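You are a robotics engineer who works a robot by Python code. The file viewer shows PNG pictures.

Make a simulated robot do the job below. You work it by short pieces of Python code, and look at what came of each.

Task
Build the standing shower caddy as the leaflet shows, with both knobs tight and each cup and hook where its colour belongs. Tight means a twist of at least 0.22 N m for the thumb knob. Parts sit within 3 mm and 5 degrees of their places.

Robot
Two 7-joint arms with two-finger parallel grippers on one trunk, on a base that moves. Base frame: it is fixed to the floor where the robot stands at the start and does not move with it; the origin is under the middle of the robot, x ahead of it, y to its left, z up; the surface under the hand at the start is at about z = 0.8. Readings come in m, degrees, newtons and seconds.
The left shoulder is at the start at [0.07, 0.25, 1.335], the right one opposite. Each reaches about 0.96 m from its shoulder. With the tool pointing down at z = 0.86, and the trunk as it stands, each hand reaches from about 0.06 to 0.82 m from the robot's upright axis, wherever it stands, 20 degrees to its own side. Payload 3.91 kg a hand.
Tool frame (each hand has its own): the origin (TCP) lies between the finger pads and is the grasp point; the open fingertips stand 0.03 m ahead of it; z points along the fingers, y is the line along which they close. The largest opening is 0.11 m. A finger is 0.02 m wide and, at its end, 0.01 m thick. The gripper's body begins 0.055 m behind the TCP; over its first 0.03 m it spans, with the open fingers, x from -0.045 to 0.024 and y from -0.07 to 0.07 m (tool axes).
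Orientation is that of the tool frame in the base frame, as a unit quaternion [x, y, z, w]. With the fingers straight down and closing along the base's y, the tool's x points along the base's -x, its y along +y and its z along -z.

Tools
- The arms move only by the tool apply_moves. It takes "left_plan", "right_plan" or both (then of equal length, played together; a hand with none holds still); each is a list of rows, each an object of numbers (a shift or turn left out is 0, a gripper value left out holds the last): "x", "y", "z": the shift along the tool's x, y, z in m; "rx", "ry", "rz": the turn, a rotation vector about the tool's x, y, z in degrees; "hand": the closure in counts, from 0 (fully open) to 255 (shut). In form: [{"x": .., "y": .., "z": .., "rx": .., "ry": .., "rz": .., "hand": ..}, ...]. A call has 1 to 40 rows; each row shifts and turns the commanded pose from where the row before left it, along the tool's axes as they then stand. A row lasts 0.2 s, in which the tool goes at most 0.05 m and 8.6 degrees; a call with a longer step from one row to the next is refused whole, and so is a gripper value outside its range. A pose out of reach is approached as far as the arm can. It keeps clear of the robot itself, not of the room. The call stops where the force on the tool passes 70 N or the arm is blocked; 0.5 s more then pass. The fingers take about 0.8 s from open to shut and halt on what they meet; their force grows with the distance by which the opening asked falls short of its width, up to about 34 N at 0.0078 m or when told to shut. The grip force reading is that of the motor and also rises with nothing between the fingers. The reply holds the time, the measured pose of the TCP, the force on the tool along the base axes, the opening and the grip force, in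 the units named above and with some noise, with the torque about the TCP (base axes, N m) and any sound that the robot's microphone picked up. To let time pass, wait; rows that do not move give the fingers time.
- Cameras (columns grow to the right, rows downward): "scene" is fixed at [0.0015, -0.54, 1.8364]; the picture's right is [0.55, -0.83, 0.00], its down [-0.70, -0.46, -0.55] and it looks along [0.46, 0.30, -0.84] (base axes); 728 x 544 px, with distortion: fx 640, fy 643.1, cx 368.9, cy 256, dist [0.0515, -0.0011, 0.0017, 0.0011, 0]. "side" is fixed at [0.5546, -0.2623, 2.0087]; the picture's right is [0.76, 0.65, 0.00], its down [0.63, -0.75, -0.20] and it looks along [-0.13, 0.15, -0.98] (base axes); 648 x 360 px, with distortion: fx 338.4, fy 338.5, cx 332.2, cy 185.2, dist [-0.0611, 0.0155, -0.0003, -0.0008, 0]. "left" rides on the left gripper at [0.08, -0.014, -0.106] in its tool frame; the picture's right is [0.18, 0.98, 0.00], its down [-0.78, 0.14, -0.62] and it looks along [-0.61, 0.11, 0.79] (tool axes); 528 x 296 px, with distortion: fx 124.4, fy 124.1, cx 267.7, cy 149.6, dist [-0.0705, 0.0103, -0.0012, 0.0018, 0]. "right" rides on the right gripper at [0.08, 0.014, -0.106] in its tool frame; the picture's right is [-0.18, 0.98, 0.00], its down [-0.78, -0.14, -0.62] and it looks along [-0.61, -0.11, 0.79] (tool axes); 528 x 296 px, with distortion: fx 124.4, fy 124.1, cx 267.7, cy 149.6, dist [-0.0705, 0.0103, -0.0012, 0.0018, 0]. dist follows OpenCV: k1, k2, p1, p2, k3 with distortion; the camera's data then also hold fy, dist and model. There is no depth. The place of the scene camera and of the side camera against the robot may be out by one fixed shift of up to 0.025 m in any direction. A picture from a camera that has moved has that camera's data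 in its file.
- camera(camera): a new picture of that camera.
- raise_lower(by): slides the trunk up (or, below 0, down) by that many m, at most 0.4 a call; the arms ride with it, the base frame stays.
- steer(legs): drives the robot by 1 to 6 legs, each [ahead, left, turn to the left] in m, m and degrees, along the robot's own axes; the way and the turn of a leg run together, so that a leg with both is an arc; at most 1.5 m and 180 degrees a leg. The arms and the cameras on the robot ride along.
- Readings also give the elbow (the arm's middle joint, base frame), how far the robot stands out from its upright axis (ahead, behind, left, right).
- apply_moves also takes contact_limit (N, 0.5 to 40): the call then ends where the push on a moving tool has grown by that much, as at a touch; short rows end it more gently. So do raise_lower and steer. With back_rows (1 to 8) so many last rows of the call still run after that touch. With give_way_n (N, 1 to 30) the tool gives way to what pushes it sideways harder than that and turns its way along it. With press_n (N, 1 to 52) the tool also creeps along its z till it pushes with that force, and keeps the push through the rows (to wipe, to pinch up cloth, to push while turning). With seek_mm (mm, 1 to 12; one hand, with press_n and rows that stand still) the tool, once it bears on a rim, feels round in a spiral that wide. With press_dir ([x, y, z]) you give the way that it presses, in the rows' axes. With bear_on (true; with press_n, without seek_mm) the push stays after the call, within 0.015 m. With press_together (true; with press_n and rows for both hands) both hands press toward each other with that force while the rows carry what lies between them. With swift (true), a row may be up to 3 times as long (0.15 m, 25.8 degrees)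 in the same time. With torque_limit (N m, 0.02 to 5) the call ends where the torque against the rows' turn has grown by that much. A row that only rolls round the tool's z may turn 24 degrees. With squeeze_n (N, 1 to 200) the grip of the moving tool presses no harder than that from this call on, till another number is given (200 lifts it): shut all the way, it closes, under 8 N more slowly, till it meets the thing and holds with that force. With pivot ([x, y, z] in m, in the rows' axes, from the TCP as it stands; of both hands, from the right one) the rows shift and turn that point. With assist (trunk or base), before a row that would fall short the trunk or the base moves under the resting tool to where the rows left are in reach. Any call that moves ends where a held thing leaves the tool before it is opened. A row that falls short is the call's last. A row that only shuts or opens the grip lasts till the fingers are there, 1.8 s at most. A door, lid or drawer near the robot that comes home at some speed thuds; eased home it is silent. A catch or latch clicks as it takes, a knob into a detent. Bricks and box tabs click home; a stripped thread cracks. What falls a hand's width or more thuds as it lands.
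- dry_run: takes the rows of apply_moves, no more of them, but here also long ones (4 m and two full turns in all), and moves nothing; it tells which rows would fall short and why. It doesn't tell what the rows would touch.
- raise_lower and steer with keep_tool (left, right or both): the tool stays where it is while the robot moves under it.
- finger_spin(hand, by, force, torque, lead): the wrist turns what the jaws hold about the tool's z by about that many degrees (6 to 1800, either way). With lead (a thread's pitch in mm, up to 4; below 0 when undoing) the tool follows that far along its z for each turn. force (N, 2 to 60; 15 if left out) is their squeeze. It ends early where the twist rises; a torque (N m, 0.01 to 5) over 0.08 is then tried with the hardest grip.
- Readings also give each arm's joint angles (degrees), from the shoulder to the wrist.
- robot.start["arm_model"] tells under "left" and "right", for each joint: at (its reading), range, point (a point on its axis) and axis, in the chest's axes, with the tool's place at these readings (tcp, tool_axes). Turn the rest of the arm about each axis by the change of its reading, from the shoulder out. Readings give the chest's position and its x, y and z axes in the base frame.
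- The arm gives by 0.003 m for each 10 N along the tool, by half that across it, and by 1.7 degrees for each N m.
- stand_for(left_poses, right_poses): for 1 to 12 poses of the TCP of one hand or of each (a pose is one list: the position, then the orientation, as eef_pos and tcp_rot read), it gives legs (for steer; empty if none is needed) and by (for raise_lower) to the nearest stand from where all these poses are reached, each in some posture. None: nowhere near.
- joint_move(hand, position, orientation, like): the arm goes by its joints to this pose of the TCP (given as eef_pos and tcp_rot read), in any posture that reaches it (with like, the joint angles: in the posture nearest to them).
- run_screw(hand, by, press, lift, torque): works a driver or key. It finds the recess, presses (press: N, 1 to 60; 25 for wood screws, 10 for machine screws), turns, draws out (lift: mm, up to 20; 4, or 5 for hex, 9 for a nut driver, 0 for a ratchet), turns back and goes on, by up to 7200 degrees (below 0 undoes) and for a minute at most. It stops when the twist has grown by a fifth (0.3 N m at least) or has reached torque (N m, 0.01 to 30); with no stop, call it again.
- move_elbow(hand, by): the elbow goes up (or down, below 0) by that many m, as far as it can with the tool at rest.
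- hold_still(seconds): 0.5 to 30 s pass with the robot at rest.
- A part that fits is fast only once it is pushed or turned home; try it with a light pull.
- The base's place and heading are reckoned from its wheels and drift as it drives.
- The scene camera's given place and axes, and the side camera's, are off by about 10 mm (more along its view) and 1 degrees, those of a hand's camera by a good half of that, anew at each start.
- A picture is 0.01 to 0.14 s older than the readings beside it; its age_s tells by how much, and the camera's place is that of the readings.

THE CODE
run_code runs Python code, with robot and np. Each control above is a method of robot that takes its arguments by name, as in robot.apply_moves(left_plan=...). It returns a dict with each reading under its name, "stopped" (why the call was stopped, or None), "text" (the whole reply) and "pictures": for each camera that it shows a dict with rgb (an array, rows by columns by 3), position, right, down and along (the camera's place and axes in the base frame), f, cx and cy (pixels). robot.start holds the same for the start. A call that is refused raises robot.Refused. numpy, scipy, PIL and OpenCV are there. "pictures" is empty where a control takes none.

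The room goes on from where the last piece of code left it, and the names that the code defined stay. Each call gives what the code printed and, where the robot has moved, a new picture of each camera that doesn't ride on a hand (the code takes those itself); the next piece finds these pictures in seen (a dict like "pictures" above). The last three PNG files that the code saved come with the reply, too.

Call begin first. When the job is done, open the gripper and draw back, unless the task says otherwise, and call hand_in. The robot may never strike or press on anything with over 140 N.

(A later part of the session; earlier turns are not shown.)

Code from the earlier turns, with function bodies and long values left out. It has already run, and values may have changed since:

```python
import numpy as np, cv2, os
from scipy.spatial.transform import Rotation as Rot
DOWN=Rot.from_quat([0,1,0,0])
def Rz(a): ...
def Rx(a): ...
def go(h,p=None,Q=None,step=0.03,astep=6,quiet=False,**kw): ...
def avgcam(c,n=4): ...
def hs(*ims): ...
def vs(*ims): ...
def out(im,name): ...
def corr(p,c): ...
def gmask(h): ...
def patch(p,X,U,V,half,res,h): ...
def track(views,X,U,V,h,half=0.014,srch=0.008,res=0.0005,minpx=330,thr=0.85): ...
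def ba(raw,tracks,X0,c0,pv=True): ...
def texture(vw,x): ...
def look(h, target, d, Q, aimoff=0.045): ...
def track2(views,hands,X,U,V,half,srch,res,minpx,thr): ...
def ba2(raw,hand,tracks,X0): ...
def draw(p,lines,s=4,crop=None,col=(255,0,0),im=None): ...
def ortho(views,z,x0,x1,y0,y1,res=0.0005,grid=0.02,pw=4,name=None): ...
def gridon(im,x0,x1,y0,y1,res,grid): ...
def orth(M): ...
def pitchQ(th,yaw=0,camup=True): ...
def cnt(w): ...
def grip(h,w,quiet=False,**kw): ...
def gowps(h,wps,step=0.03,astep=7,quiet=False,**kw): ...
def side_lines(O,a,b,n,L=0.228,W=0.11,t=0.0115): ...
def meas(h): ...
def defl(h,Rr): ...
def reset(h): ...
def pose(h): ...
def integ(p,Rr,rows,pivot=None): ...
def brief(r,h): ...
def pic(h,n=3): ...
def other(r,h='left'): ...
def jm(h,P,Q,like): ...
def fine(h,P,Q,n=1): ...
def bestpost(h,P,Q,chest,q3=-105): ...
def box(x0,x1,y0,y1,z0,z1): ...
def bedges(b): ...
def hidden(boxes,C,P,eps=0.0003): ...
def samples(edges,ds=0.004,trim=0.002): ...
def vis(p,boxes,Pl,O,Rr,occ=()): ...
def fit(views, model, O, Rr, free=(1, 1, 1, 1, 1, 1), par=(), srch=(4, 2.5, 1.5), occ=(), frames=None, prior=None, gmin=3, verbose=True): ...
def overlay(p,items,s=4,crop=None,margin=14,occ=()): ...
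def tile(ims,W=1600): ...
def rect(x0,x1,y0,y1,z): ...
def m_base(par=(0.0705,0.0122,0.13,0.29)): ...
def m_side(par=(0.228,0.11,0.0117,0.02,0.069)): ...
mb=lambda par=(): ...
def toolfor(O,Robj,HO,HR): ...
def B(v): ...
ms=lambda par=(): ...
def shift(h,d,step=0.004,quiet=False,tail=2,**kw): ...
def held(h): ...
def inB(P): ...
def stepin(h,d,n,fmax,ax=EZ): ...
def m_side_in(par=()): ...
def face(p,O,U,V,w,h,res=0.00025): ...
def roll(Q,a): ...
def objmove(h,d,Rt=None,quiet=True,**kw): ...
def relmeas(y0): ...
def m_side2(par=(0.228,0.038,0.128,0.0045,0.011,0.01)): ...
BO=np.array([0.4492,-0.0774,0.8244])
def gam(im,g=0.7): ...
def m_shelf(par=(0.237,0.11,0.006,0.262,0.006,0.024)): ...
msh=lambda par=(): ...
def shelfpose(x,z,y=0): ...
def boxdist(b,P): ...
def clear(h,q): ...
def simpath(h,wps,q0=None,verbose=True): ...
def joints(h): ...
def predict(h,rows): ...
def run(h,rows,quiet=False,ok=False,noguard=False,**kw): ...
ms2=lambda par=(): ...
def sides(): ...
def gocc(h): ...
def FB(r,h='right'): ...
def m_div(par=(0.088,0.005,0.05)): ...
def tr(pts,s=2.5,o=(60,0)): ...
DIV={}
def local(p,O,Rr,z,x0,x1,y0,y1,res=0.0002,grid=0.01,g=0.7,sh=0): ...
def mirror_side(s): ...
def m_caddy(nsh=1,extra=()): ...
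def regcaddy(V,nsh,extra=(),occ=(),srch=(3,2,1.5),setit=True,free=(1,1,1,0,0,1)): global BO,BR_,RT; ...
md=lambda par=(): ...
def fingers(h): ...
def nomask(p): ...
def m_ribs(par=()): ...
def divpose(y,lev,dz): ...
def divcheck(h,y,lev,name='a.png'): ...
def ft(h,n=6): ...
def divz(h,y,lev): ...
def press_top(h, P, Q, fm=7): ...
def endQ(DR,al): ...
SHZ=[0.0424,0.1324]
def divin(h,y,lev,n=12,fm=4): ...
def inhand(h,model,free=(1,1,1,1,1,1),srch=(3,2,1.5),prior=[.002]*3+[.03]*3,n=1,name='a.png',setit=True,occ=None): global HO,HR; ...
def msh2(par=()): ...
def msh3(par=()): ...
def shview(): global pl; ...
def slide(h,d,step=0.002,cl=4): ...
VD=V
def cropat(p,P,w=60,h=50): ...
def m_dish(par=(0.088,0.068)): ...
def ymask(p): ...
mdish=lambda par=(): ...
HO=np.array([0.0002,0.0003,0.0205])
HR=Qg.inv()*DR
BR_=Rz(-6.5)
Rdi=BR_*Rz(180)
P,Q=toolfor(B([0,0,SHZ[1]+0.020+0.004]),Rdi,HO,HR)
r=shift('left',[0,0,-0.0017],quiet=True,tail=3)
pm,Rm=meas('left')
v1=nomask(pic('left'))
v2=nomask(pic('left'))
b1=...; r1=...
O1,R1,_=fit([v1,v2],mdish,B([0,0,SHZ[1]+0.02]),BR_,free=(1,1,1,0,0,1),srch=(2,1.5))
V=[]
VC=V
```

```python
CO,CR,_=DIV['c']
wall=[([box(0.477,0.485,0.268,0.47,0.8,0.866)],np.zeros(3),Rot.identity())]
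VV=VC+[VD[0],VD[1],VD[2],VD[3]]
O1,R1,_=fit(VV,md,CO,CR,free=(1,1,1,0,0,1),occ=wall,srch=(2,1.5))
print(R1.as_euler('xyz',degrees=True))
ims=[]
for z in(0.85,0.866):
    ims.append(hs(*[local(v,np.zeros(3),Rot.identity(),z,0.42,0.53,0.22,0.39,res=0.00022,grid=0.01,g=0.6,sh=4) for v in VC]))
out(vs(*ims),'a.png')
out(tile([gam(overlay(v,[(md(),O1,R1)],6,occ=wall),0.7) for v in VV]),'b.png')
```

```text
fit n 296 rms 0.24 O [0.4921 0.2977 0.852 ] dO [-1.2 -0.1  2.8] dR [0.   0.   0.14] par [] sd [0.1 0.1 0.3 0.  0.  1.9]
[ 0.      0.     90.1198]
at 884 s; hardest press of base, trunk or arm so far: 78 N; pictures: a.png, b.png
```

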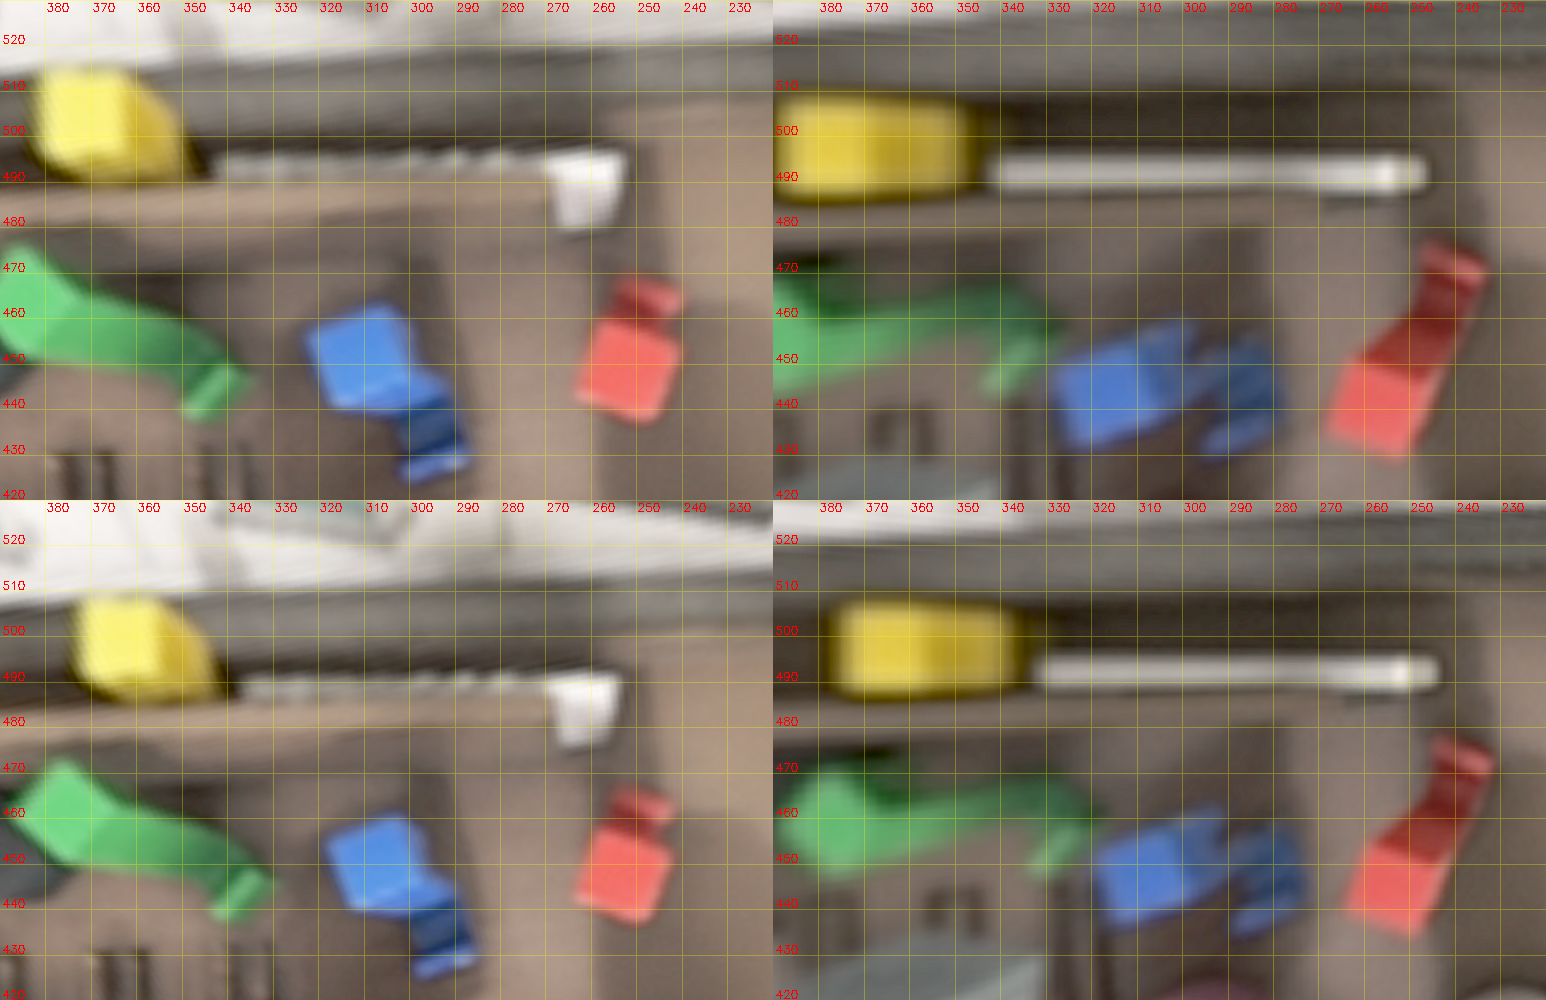

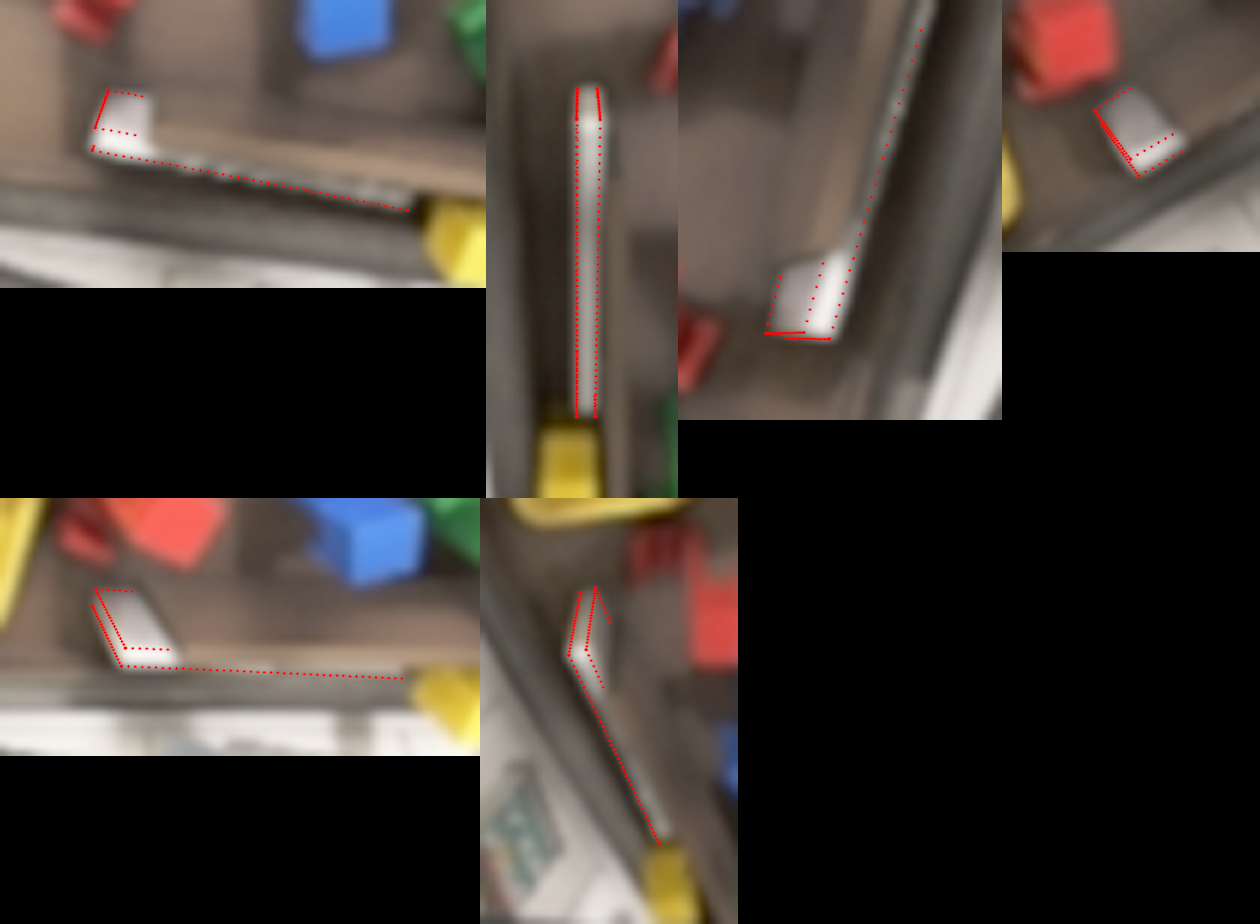

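```python
CO=np.array([0.4924,0.2977,0.851]); CR=Rz(90.1)
Qg=CR*Rz(180)*DOWN; print(Qg.as_matrix().round(2))
Pg=np.array([CO[0],0.2548,0.851-0.018+0.03])
grip('left',0.0125,quiet=True,squeeze_n=200)
gowps('left',[([0.49,0.27,0.97],Rz(0)*DOWN),(Pg+[0,0,0.085],Qg)],step=0.02,astep=7,quiet=True)
v1=nomask(pic('left'))
go('left',Pg+[0,0,0.05],Qg,step=0.01,quiet=True); print(fine('left',Pg+[0,0,0.05],Qg)); joints('left')
v2=nomask(pic('left'))
O1,R1,_=fit([v1,v2],md,CO,CR,free=(1,1,0,0,0,1),occ=wall+fingers('left'),srch=(2,1.5))
def fingerlines(P,Q,w):
    return [[P+Q.apply([x,s*y,0.03]) for x,y in[(-.01,w/2),(.01,w/2),(.01,w/2+.01),(-.01,w/2+.01),(-.01,w/2)]] for s in(1,-1)]
crop=(190,20,350,190)
out(hs(gam(draw(v2,fingerlines(Pg,Qg,0.0125),5,crop),0.7),gam(overlay(v2,[(md(),O1,R1)],5,crop,occ=wall),0.7)),'a.png')
```

```text
[[-0.  1.  0.]
 [ 1.  0. -0.]
 [-0.  0. -1.]]
(array([ 0.2, -0.1, -0. ]), array([ 0.21, -0.04,  0.05]))
left [79.8, 51.0, -108.9, 78.3, 88.5, -62.4, -78.6] elbow [0.162, 0.2953, 1.2759] clear (np.float64(0.149), None)
fit n 118 rms 0.29 O [0.4929 0.2983 0.851 ] dO [0.5 0.6 0. ] dR [ 0.    0.   -0.34] par [] sd [0.1 0.3 0.  0.  0.  2.2]
at 893 s; hardest press of base, trunk or arm so far: 78 N; pictures: scene, side, a.png
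```

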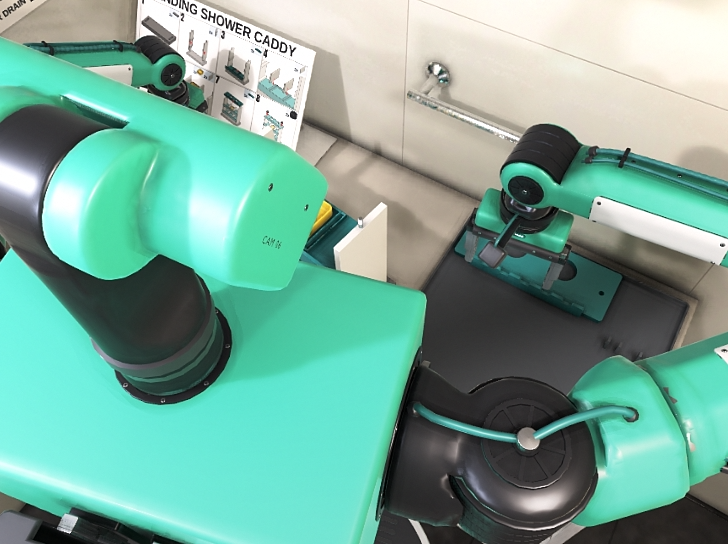

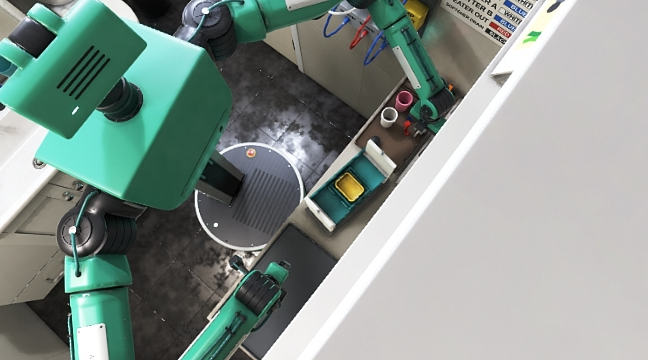

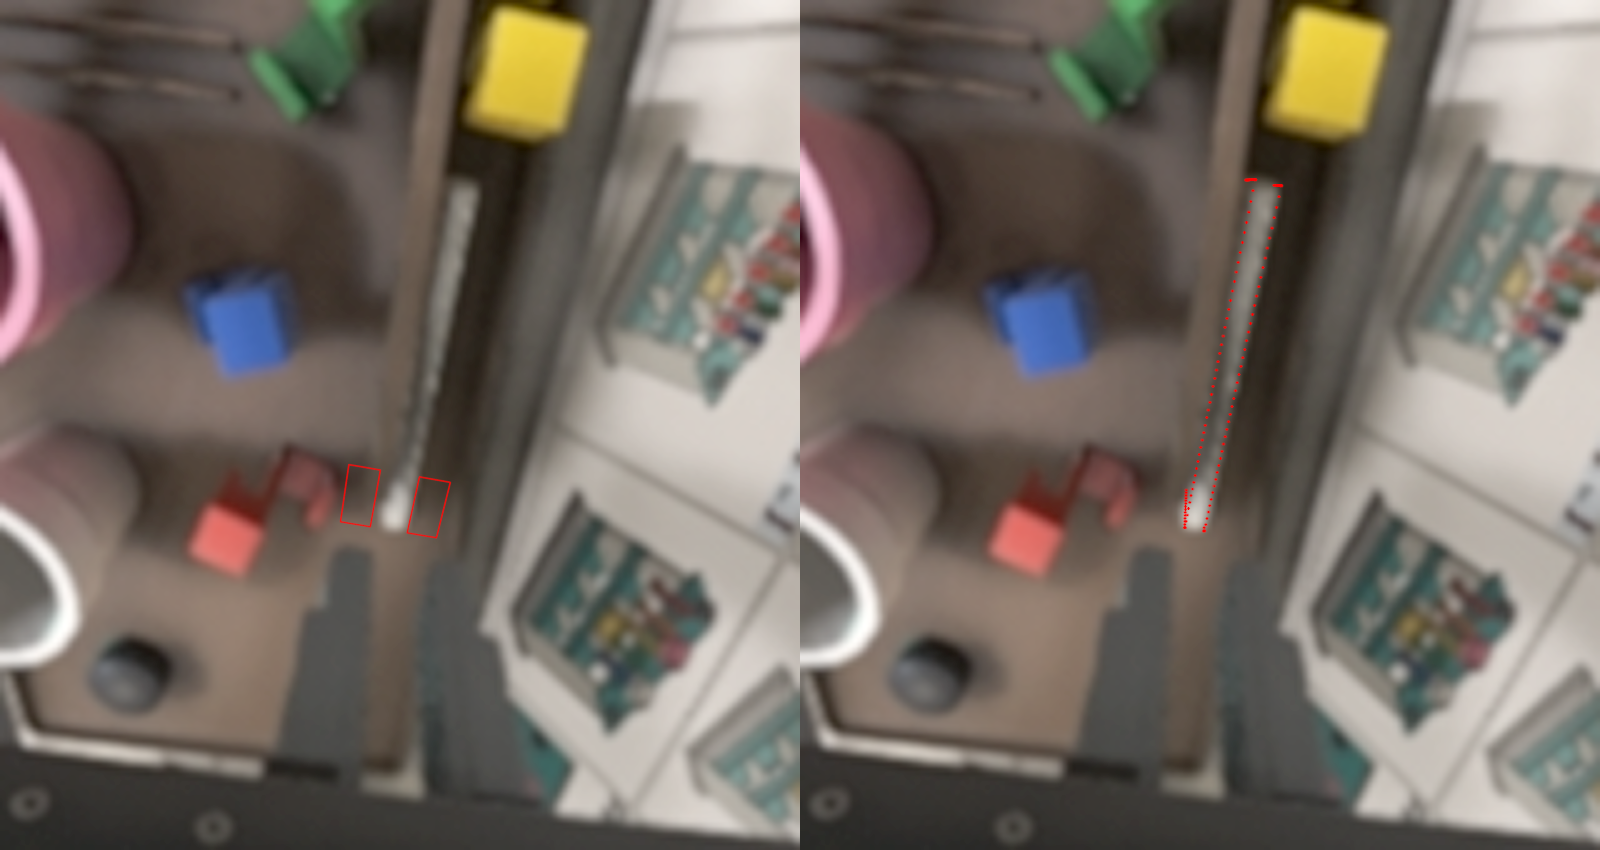

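```python
CO=np.array([0.4927,0.2979,0.851]); CR=Rz(90.0); Pg[0]=0.4928; Qg=CR*Rz(180)*DOWN
r=go('left',Pg,Qg,step=0.003,contact_limit=2.5)
v2=nomask(pic('left')); out(gam(draw(v2,[],7,(180,20,360,190)),0.7),'a.png')
```

```text
left t 897.6 p [0.4922 0.2538 0.8634] z [-0.     0.003 -1.   ] x [-0.003  1.     0.003] F [-0.2, 0.1, 0.5] T [-0.02, 0.0, 0.01] w 0.0129 g 0.0 stop: None
at 898 s; hardest press of base, trunk or arm so far: 78 N; pictures: scene, side, a.png
```

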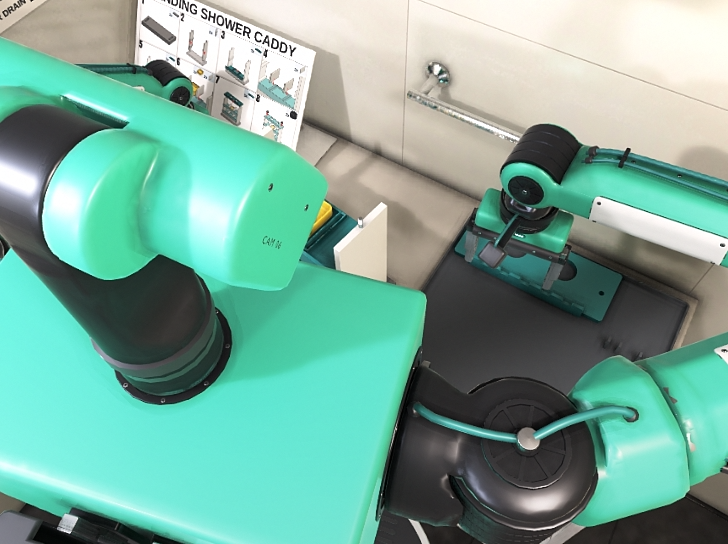

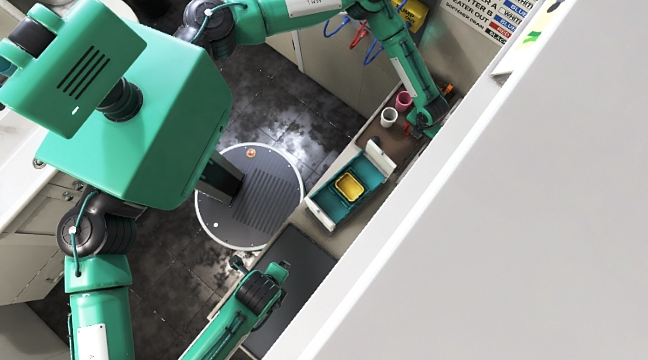

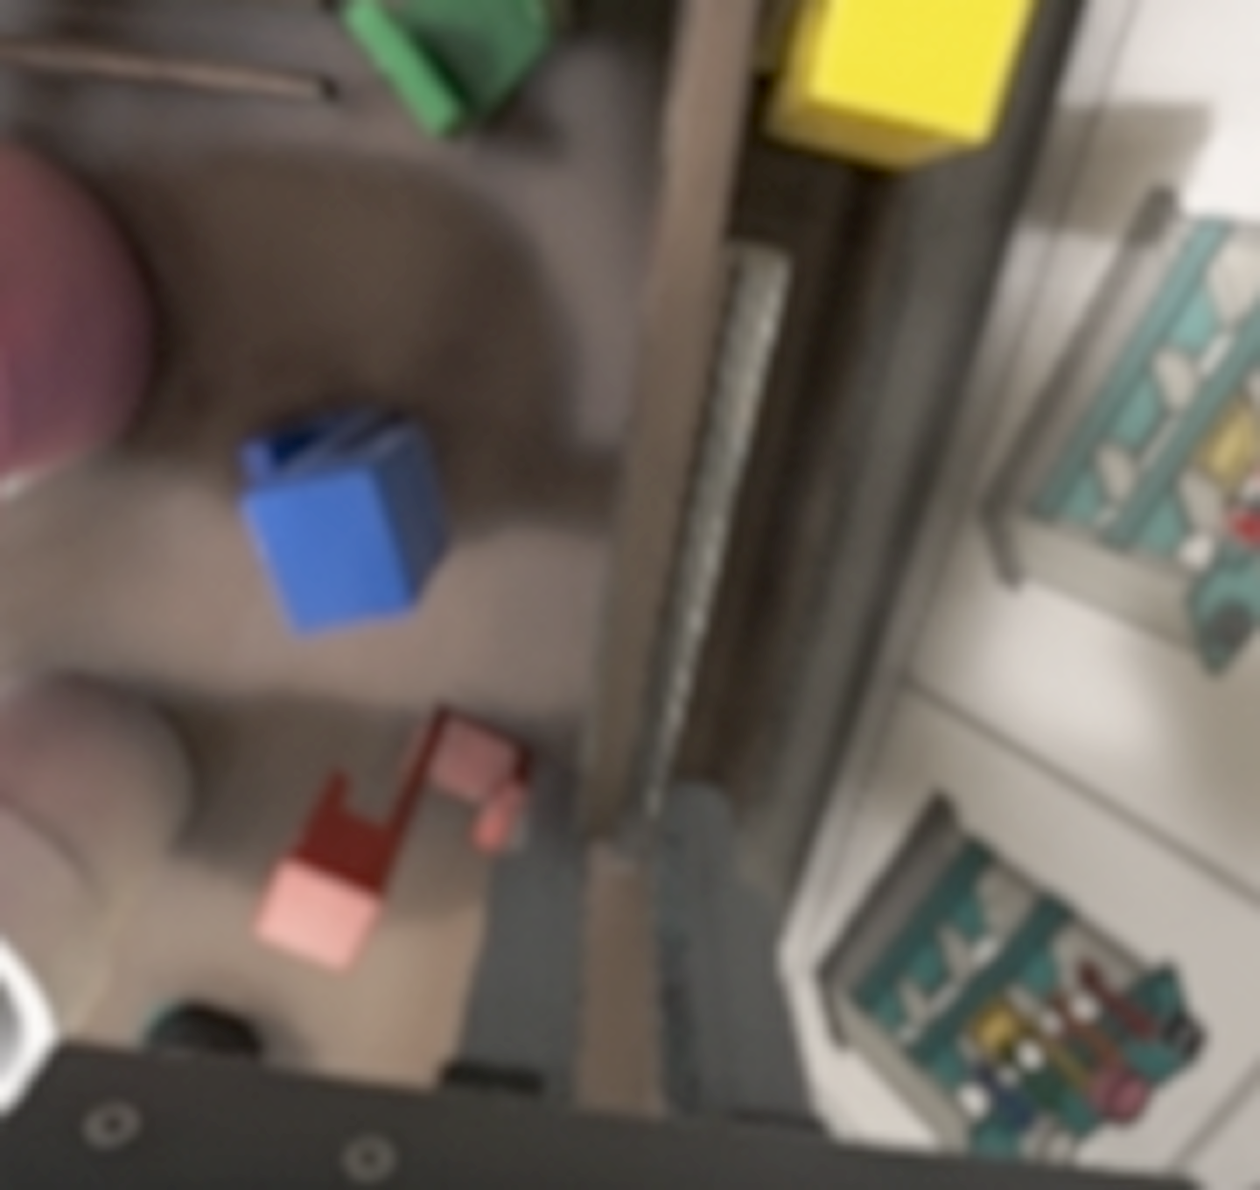

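```python
r=grip('left',0.0,squeeze_n=200)
if r['left_width']>0.003:
    p,Rr=pose('left'); HO=Rr.inv().apply(CO-p); HR=Rr.inv()*CR; print(HO)
    v1=pic('left')
    shift('left',[0,0,0.012],step=0.002,contact_limit=4)
    shift('left',[0,0,0.07],step=0.005,contact_limit=4)
    shift('left',[0,0,0.03],step=0.01)
    pl=pic('left')
    out(hs(gam(draw(v1,[],5,(180,20,340,190)),0.7),gam(overlay(nomask(pl),[(md(),*held('left'))],5,(180,20,340,190),occ=fingers('left')),0.7)),'a.png')
```

```text
left t 898.2 p [0.4914 0.2549 0.8641] z [-0.     0.003 -1.   ] x [-0.003  1.     0.003] F [0.1, -0.6, 0.3] T [0.03, 0.02, 0.03] w 0.0049 g 34.0 stop: None
[0.0433 0.0007 0.0125]
left t 900.0 p [0.4929 0.2549 0.877 ] z [-0.001  0.004 -1.   ] x [-0.003  1.     0.004] F [1.0, 0.5, 0.0] T [0.02, 0.01, 0.03] w 0.0049 g 33.8 stop: None
left t 903.4 p [0.4929 0.2553 0.9458] z [-0.001  0.001 -1.   ] x [-0.003  1.     0.001] F [0.1, -0.6, -0.3] T [0.0, 0.02, 0.0] w 0.0049 g 34.1 stop: None
left t 904.5 p [0.4941 0.2546 0.9757] z [-0.001  0.001 -1.   ] x [-0.003  1.     0.001] F [0.2, -0.2, -0.1] T [-0.01, -0.02, -0.02] w 0.0049 g 34.4 stop: None
at 905 s; hardest press of base, trunk or arm so far: 78 N; pictures: scene, side, a.png
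```

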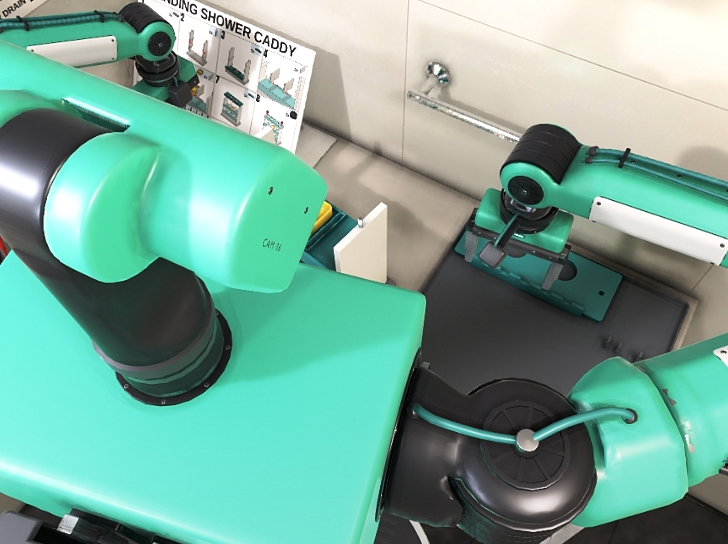

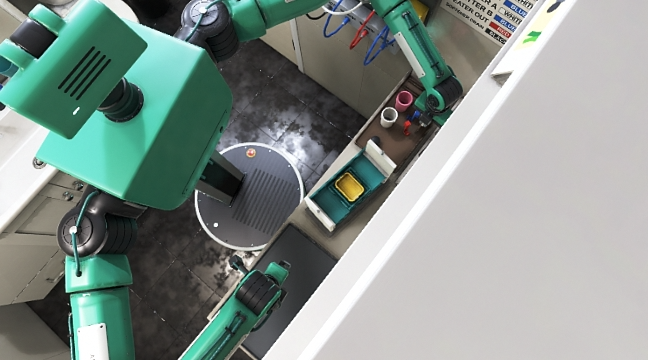

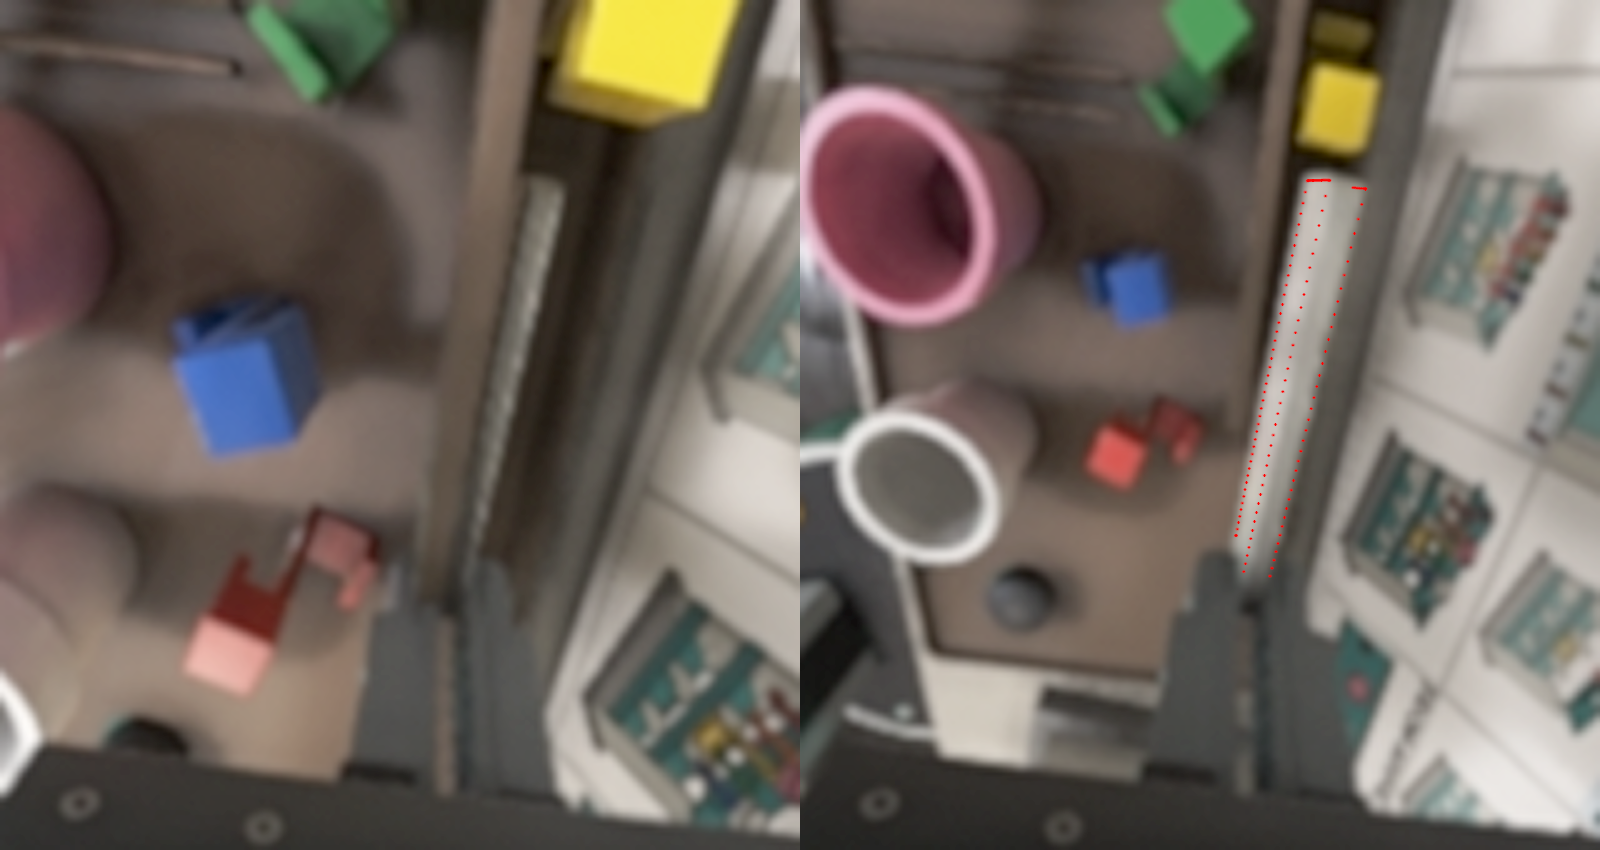

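```python
HO[1]=0.0003
pl=inhand('left',md,free=(1,1,0,0,0,1),srch=(2,1.5),prior=[.001]*3+[.005]*3,name='b.png')
Rd=BR_*Rz(180)
P,Q=divpose(0.042,1,0.03); print(P,Q.as_matrix().round(3))
p0,Q0=pose('left')
W=[([p0[0]-0.01,p0[1]-0.03,1.15],Rz(30)*Q0),([P[0],P[1],1.165],Q),([P[0],P[1],1.09],Q)]
simpath('left',W+[(P,Q),(P-[0,0,0.03],Q)])
```

```text
fit n 58 rms 0.32 O [0.4934 0.2992 0.9629] dO [0.1 0.9 0. ] dR [ 0.    0.   -0.02] par [] sd [0.1 0.2 0.  0.  0.  2.3]
HO [0.0441 0.0004 0.0125] obj euler [ 0.03 -0.03 89.99]
[ 0.4988 -0.0397  1.0432] [[-0.994  0.109 -0.002]
 [ 0.109  0.994  0.   ]
 [ 0.002  0.    -1.   ]]
[ 101.   57. -103.   93.   96.  -86.  -43.] elbow [0.12 0.31 1.37] wrist [0.48 0.22 1.34] m 29 e 0.0 clear 0.153 None
[ 103.   35. -102.  106.   99.  -83.   45.] elbow [0.26 0.24 1.4 ] wrist [ 0.5  -0.04  1.36] m 30 e 0.0 clear 0.145 None
[  97.   34. -106.  106.   92.  -77.   46.] elbow [0.26 0.24 1.36] wrist [ 0.5  -0.04  1.28] m 33 e 0.0 clear 0.102 None
[  93.   34. -108.  104.   88.  -73.   47.] elbow [0.27 0.23 1.34] wrist [ 0.5  -0.04  1.23] m 38 e 0.0 clear 0.068 None
[  90.   33. -109.  103.   86.  -71.   47.] elbow [0.27 0.23 1.32] wrist [ 0.5  -0.04  1.2 ] m 38 e 0.0 clear 0.051 None
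at 905 s; hardest press of base, trunk or arm so far: 78 N; pictures: b.png
```

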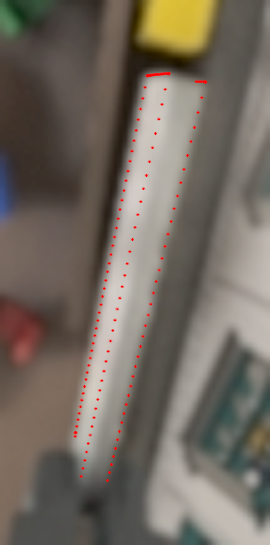

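```python
gowps('left',W,step=0.025,astep=5,quiet=True)
go('left',P,Q,step=0.008,contact_limit=4); print(fine('left',P,Q))
print(divz('left',0.042,1))
def divcheck2(h,y,lev,name='a.png',crop=(190,20,350,190),s=5):
    pl=pic(h); p,Rr=pl['tp'],pl['tR']; O_,R_=p+Rr.apply(HO),Rr*HR
    occ=fingers(h)+[(md()[0],O_,R_)]
    b1,r1=regcaddy([nomask(pl)],lev+1,occ=occ,srch=(2,1.5),setit=False,free=(1,1,0,0,0,1))
    e=r1.inv().apply(O_+R_.apply([0,0,-0.044])-b1)-[0,y,SHZ[lev]]; print('bottom centre rel. groove mm',np.round(e*1000,1),'rot',np.round((r1.inv()*R_).as_euler('xyz',degrees=True),2))
    g=[b1+r1.apply([x,y+s_*0.0035,SHZ[lev]+0.008]) for x,s_ in[(-.0445,1),(.0445,1),(.0445,-1),(-.0445,-1),(-.0445,1)]]
    out(hs(gam(draw(pl,[],s,crop),0.7),draw(pl,[g],s,crop,(255,255,0),gam(overlay(nomask(pl),[(md(),O_,R_)],s,crop,occ=fingers(h)),0.7))),name)
    return e,pl
e,pl=divcheck2('left',0.042,1)
out(local(pl,BO,BR_,SHZ[1]+0.008,-0.07,0.07,-0.06,0.07,res=0.00015,grid=0.01),'b.png')
```

```text
left t 913.3 p [ 0.4989 -0.0389  1.0435] z [-0.008  0.    -1.   ] x [-0.994  0.11   0.008] F [-0.1, 0.2, -0.7] T [0.01, 0.01, 0.02] w 0.0049 g 34.3 stop: None
(array([-0.4,  0.3, -0.1]), array([-0.18, -0.46, -0.15]))
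[-1.   0.8 29.4]
fit n 316 rms 0.31 O [ 0.4502 -0.0762  0.8243] dO [-0.  0.  0.] dR [ 0.    0.   -0.09] par [] sd [0.  0.1 0.  0.  0.  0.3]
caddy [ 0.4502 -0.0762  0.8243] -6.59
bottom centre rel. groove mm [-0.   0.2 29.6] rot [  0.13   0.48 179.94]
at 914 s; hardest press of base, trunk or arm so far: 78 N; pictures: scene, side, a.png, b.png
```

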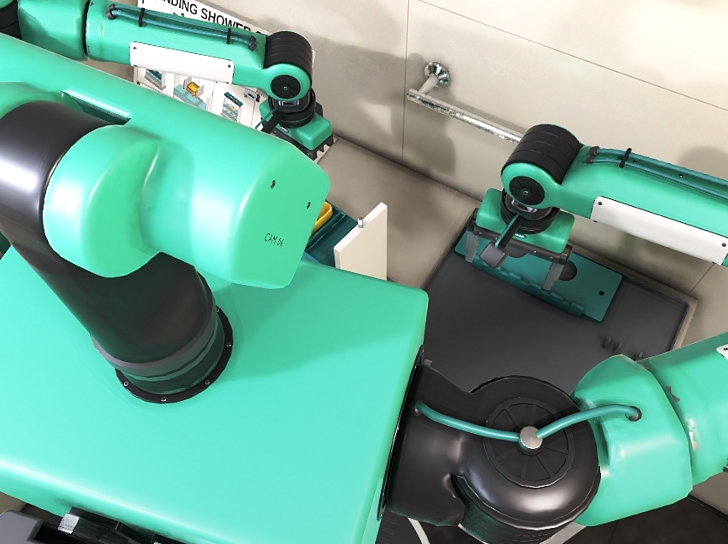

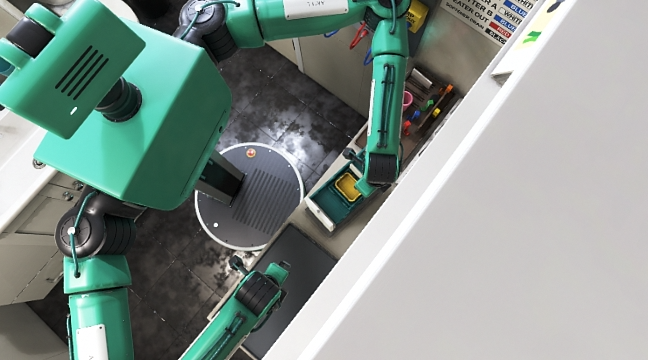

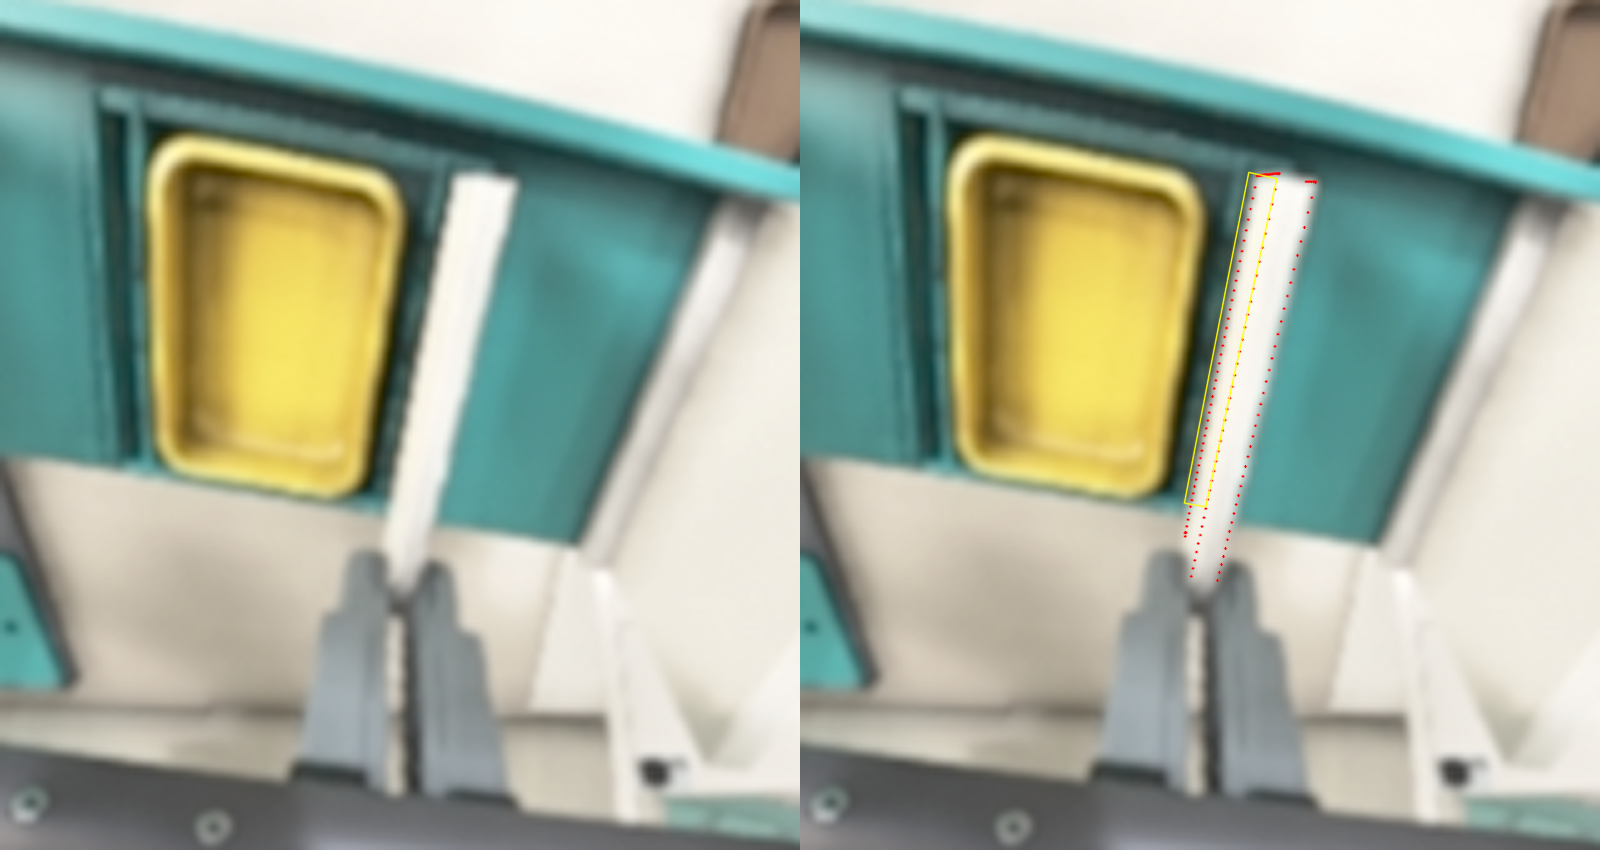

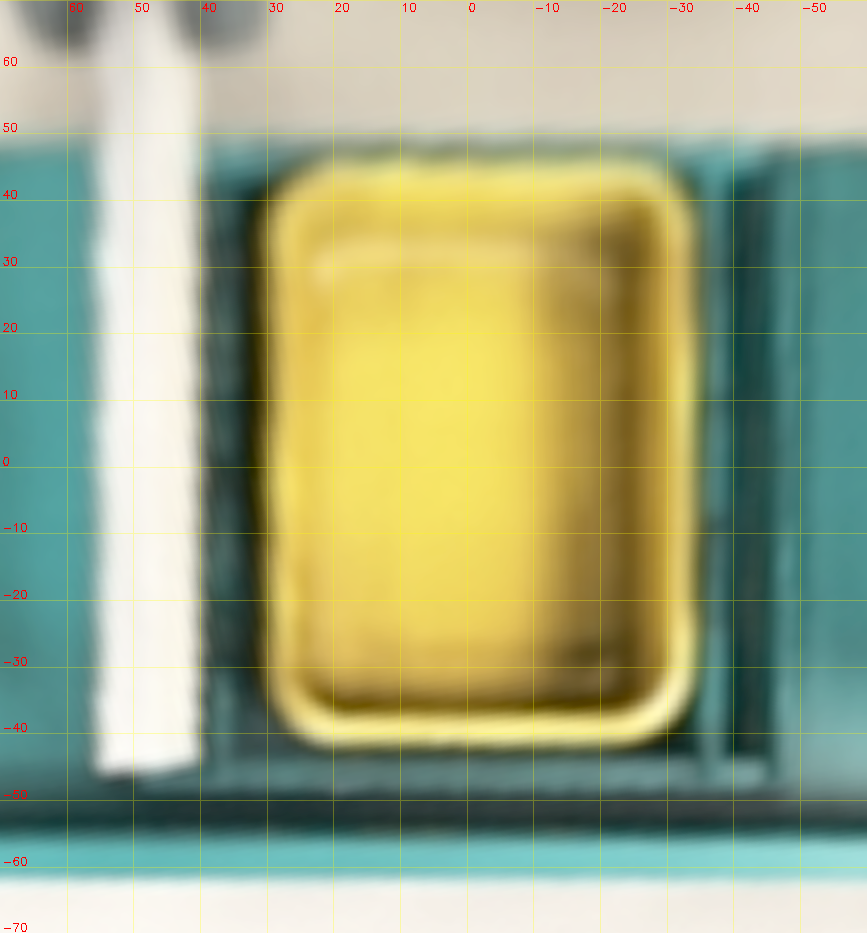

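```python
P,Q=toolfor(B([0.0004,0.042,SHZ[1]+0.044+0.0105]),Rd,HO,HR)
r=go('left',P,Q,step=0.003,contact_limit=3,quiet=True); print(r['stopped'],fine('left',P,Q))
divin('left',0.042,1,n=14,fm=3)
e,pl=divcheck2('left',0.042,1)
```

```text
None (array([0.4, 0.2, 0.5]), array([-0.2 , -0.  ,  0.06]))
[ 1.2 -0.1 10.9] F [-0.9  0.5  0.1] T [ 0.02 -0.04  0.03] []
[ 0.9 -0.2  8.9] F [-0.5  0.1  0. ] T [-0.03 -0.01  0.03] []
[ 1.6 -0.3  9. ] F [ 0.  -0.1 -1.4] T [ 0.02  0.01 -0.04] []
[1.5 0.6 8.1] F [ 0.6 -0.3 -0.4] T [ 0.01 -0.01  0.02] []
[1.6 0.1 6. ] F [-0.6 -0.1  1.7] T [-0.01  0.08 -0.03] []
[ 1.2 -0.1  3.7] F [-1.7  0.5  0.7] T [0.03 0.04 0.  ] []
[0.7 0.6 3.5] F [0.  0.7 0.2] T [ 0.01  0.04 -0.04] []
[0.6 0.3 2.3] F [0.4 0.3 0.4] T [ 0.02  0.06 -0.06] []
[ 1.1 -0.1  2.7] F [-1.3 -0.9 -0.6] T [-0.03  0.05 -0.03] []
[ 1.7 -0.9  1.7] F [-2.1  0.5  0.1] T [0.01 0.1  0.01] []
[ 1.6 -1.2  1.4] F [-1.3  1.   2.4] T [ 0.07  0.04 -0.04] []
[ 1.6 -1.1  1.4] F [-0.6 -0.1  4.5] T [ 0.03  0.13 -0.01] []
fit n 255 rms 0.31 O [ 0.4505 -0.0766  0.8243] dO [ 0.3 -0.4  0. ] dR [0.   0.   0.03] par [] sd [0.  0.1 0.  0.  0.  0.3]
caddy [ 0.4505 -0.0766  0.8243] -6.47
bottom centre rel. groove mm [ 0.9 -0.4  1. ] rot [   0.14   -0.11 -179.84]
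at 928 s; hardest press of base, trunk or arm so far: 78 N; pictures: scene, side, a.png
```

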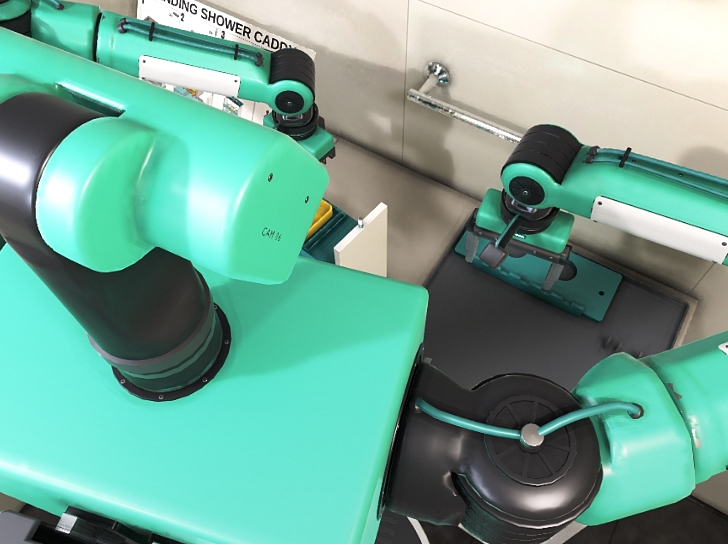

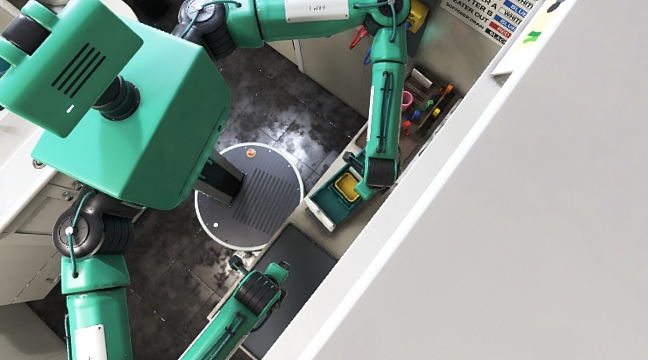

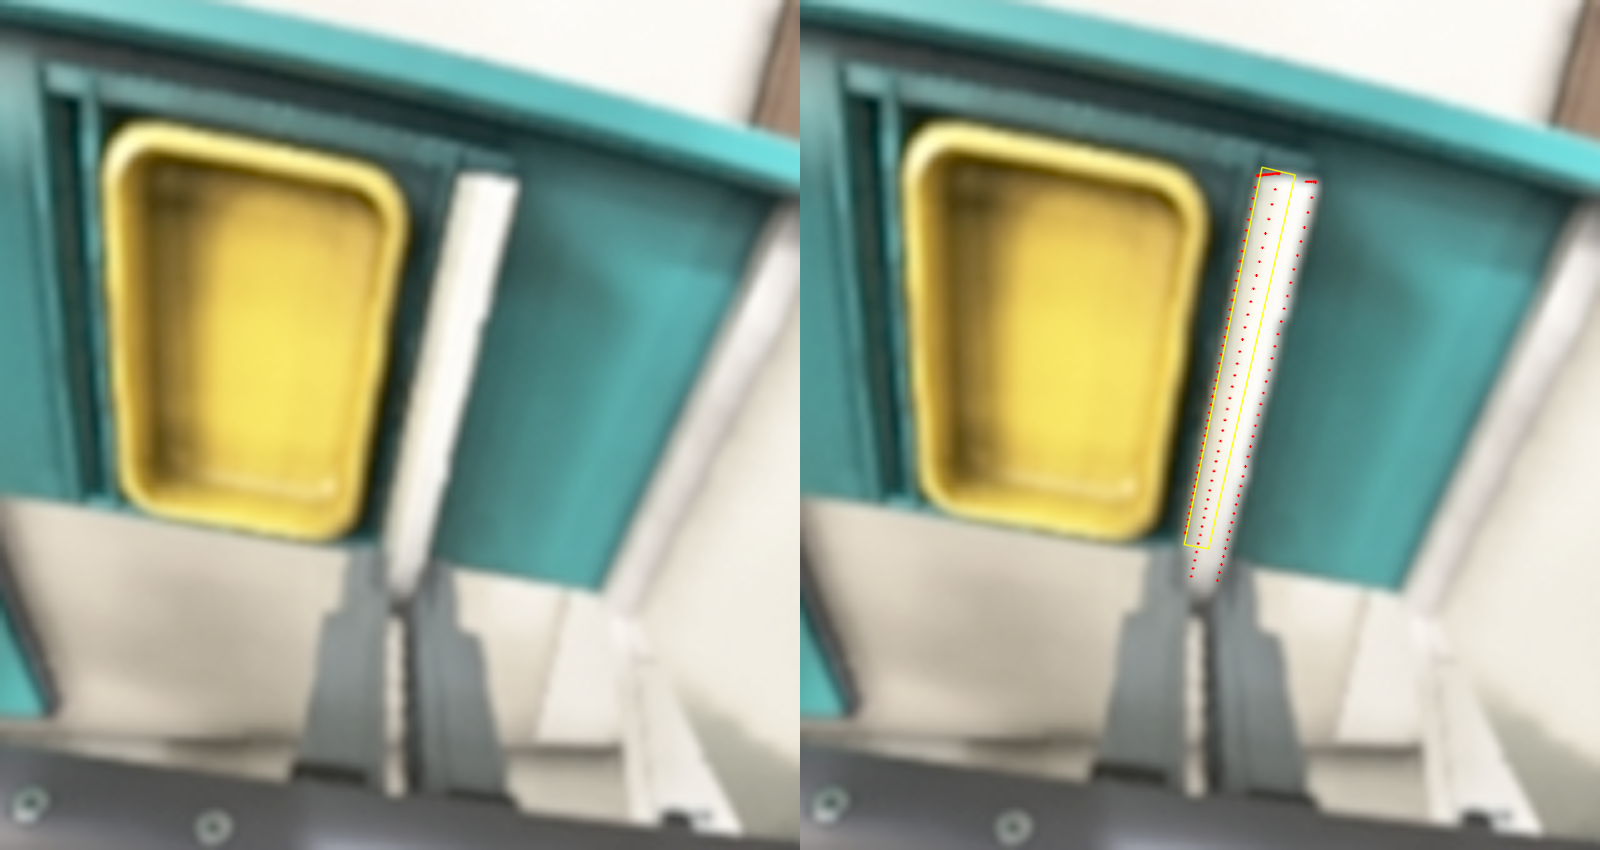

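```python
shift('left',[0,0,0.001],quiet=True)
grip('left',0.014,quiet=True)
shift('left',[0,0,0.032],step=0.004,quiet=True)
z=press_top('left',B([-0.028,0.042,SHZ[1]+0.045]),BR_*DOWN,fm=5); print('front top',round((z-BO[2]-SHZ[1])*1000,1))
go('left',B([0.0,0.03,0.33]),BR_*DOWN,step=0.02,quiet=True); grip('left',0.1,quiet=True,squeeze_n=20)
pl=pic('left'); out(gam(draw(pl,[],7,cropat(pl,B([0,0,0.15]),90,50)),0.8),'a.png')
DO,DR,_=DIV['d']; print(DO)
for al in(-15,-20,-25):
    Qd=DR*Rx(-al)*Rz(90)*DOWN; print(al,Qd.as_matrix().round(2).tolist())
```

```text
left t 936.7 p [ 0.4271 -0.0312  1.0321] z [-0.    -0.006 -1.   ] x [-0.993  0.116 -0.   ] F [-0.1, 0.4, 0.6] T [-0.02, 0.0, 0.02] w 0.0001 g 25.9 stop: stopped in row 7 (left hand): the force on the tool changed by as much as was asked; the commanded pose now lies on the row's line, as far along as the tool got
front top 45.4
[0.3717 0.448  0.8502]
-15 [[-0.05, -1.0, 0.01], [-0.96, 0.05, 0.26], [-0.26, 0.0, -0.97]]
-20 [[-0.05, -1.0, 0.02], [-0.94, 0.05, 0.34], [-0.34, 0.0, -0.94]]
-25 [[-0.05, -1.0, 0.02], [-0.91, 0.05, 0.42], [-0.42, 0.0, -0.91]]
at 941 s; hardest press of base, trunk or arm so far: 78 N; pictures: scene, side, a.png
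```

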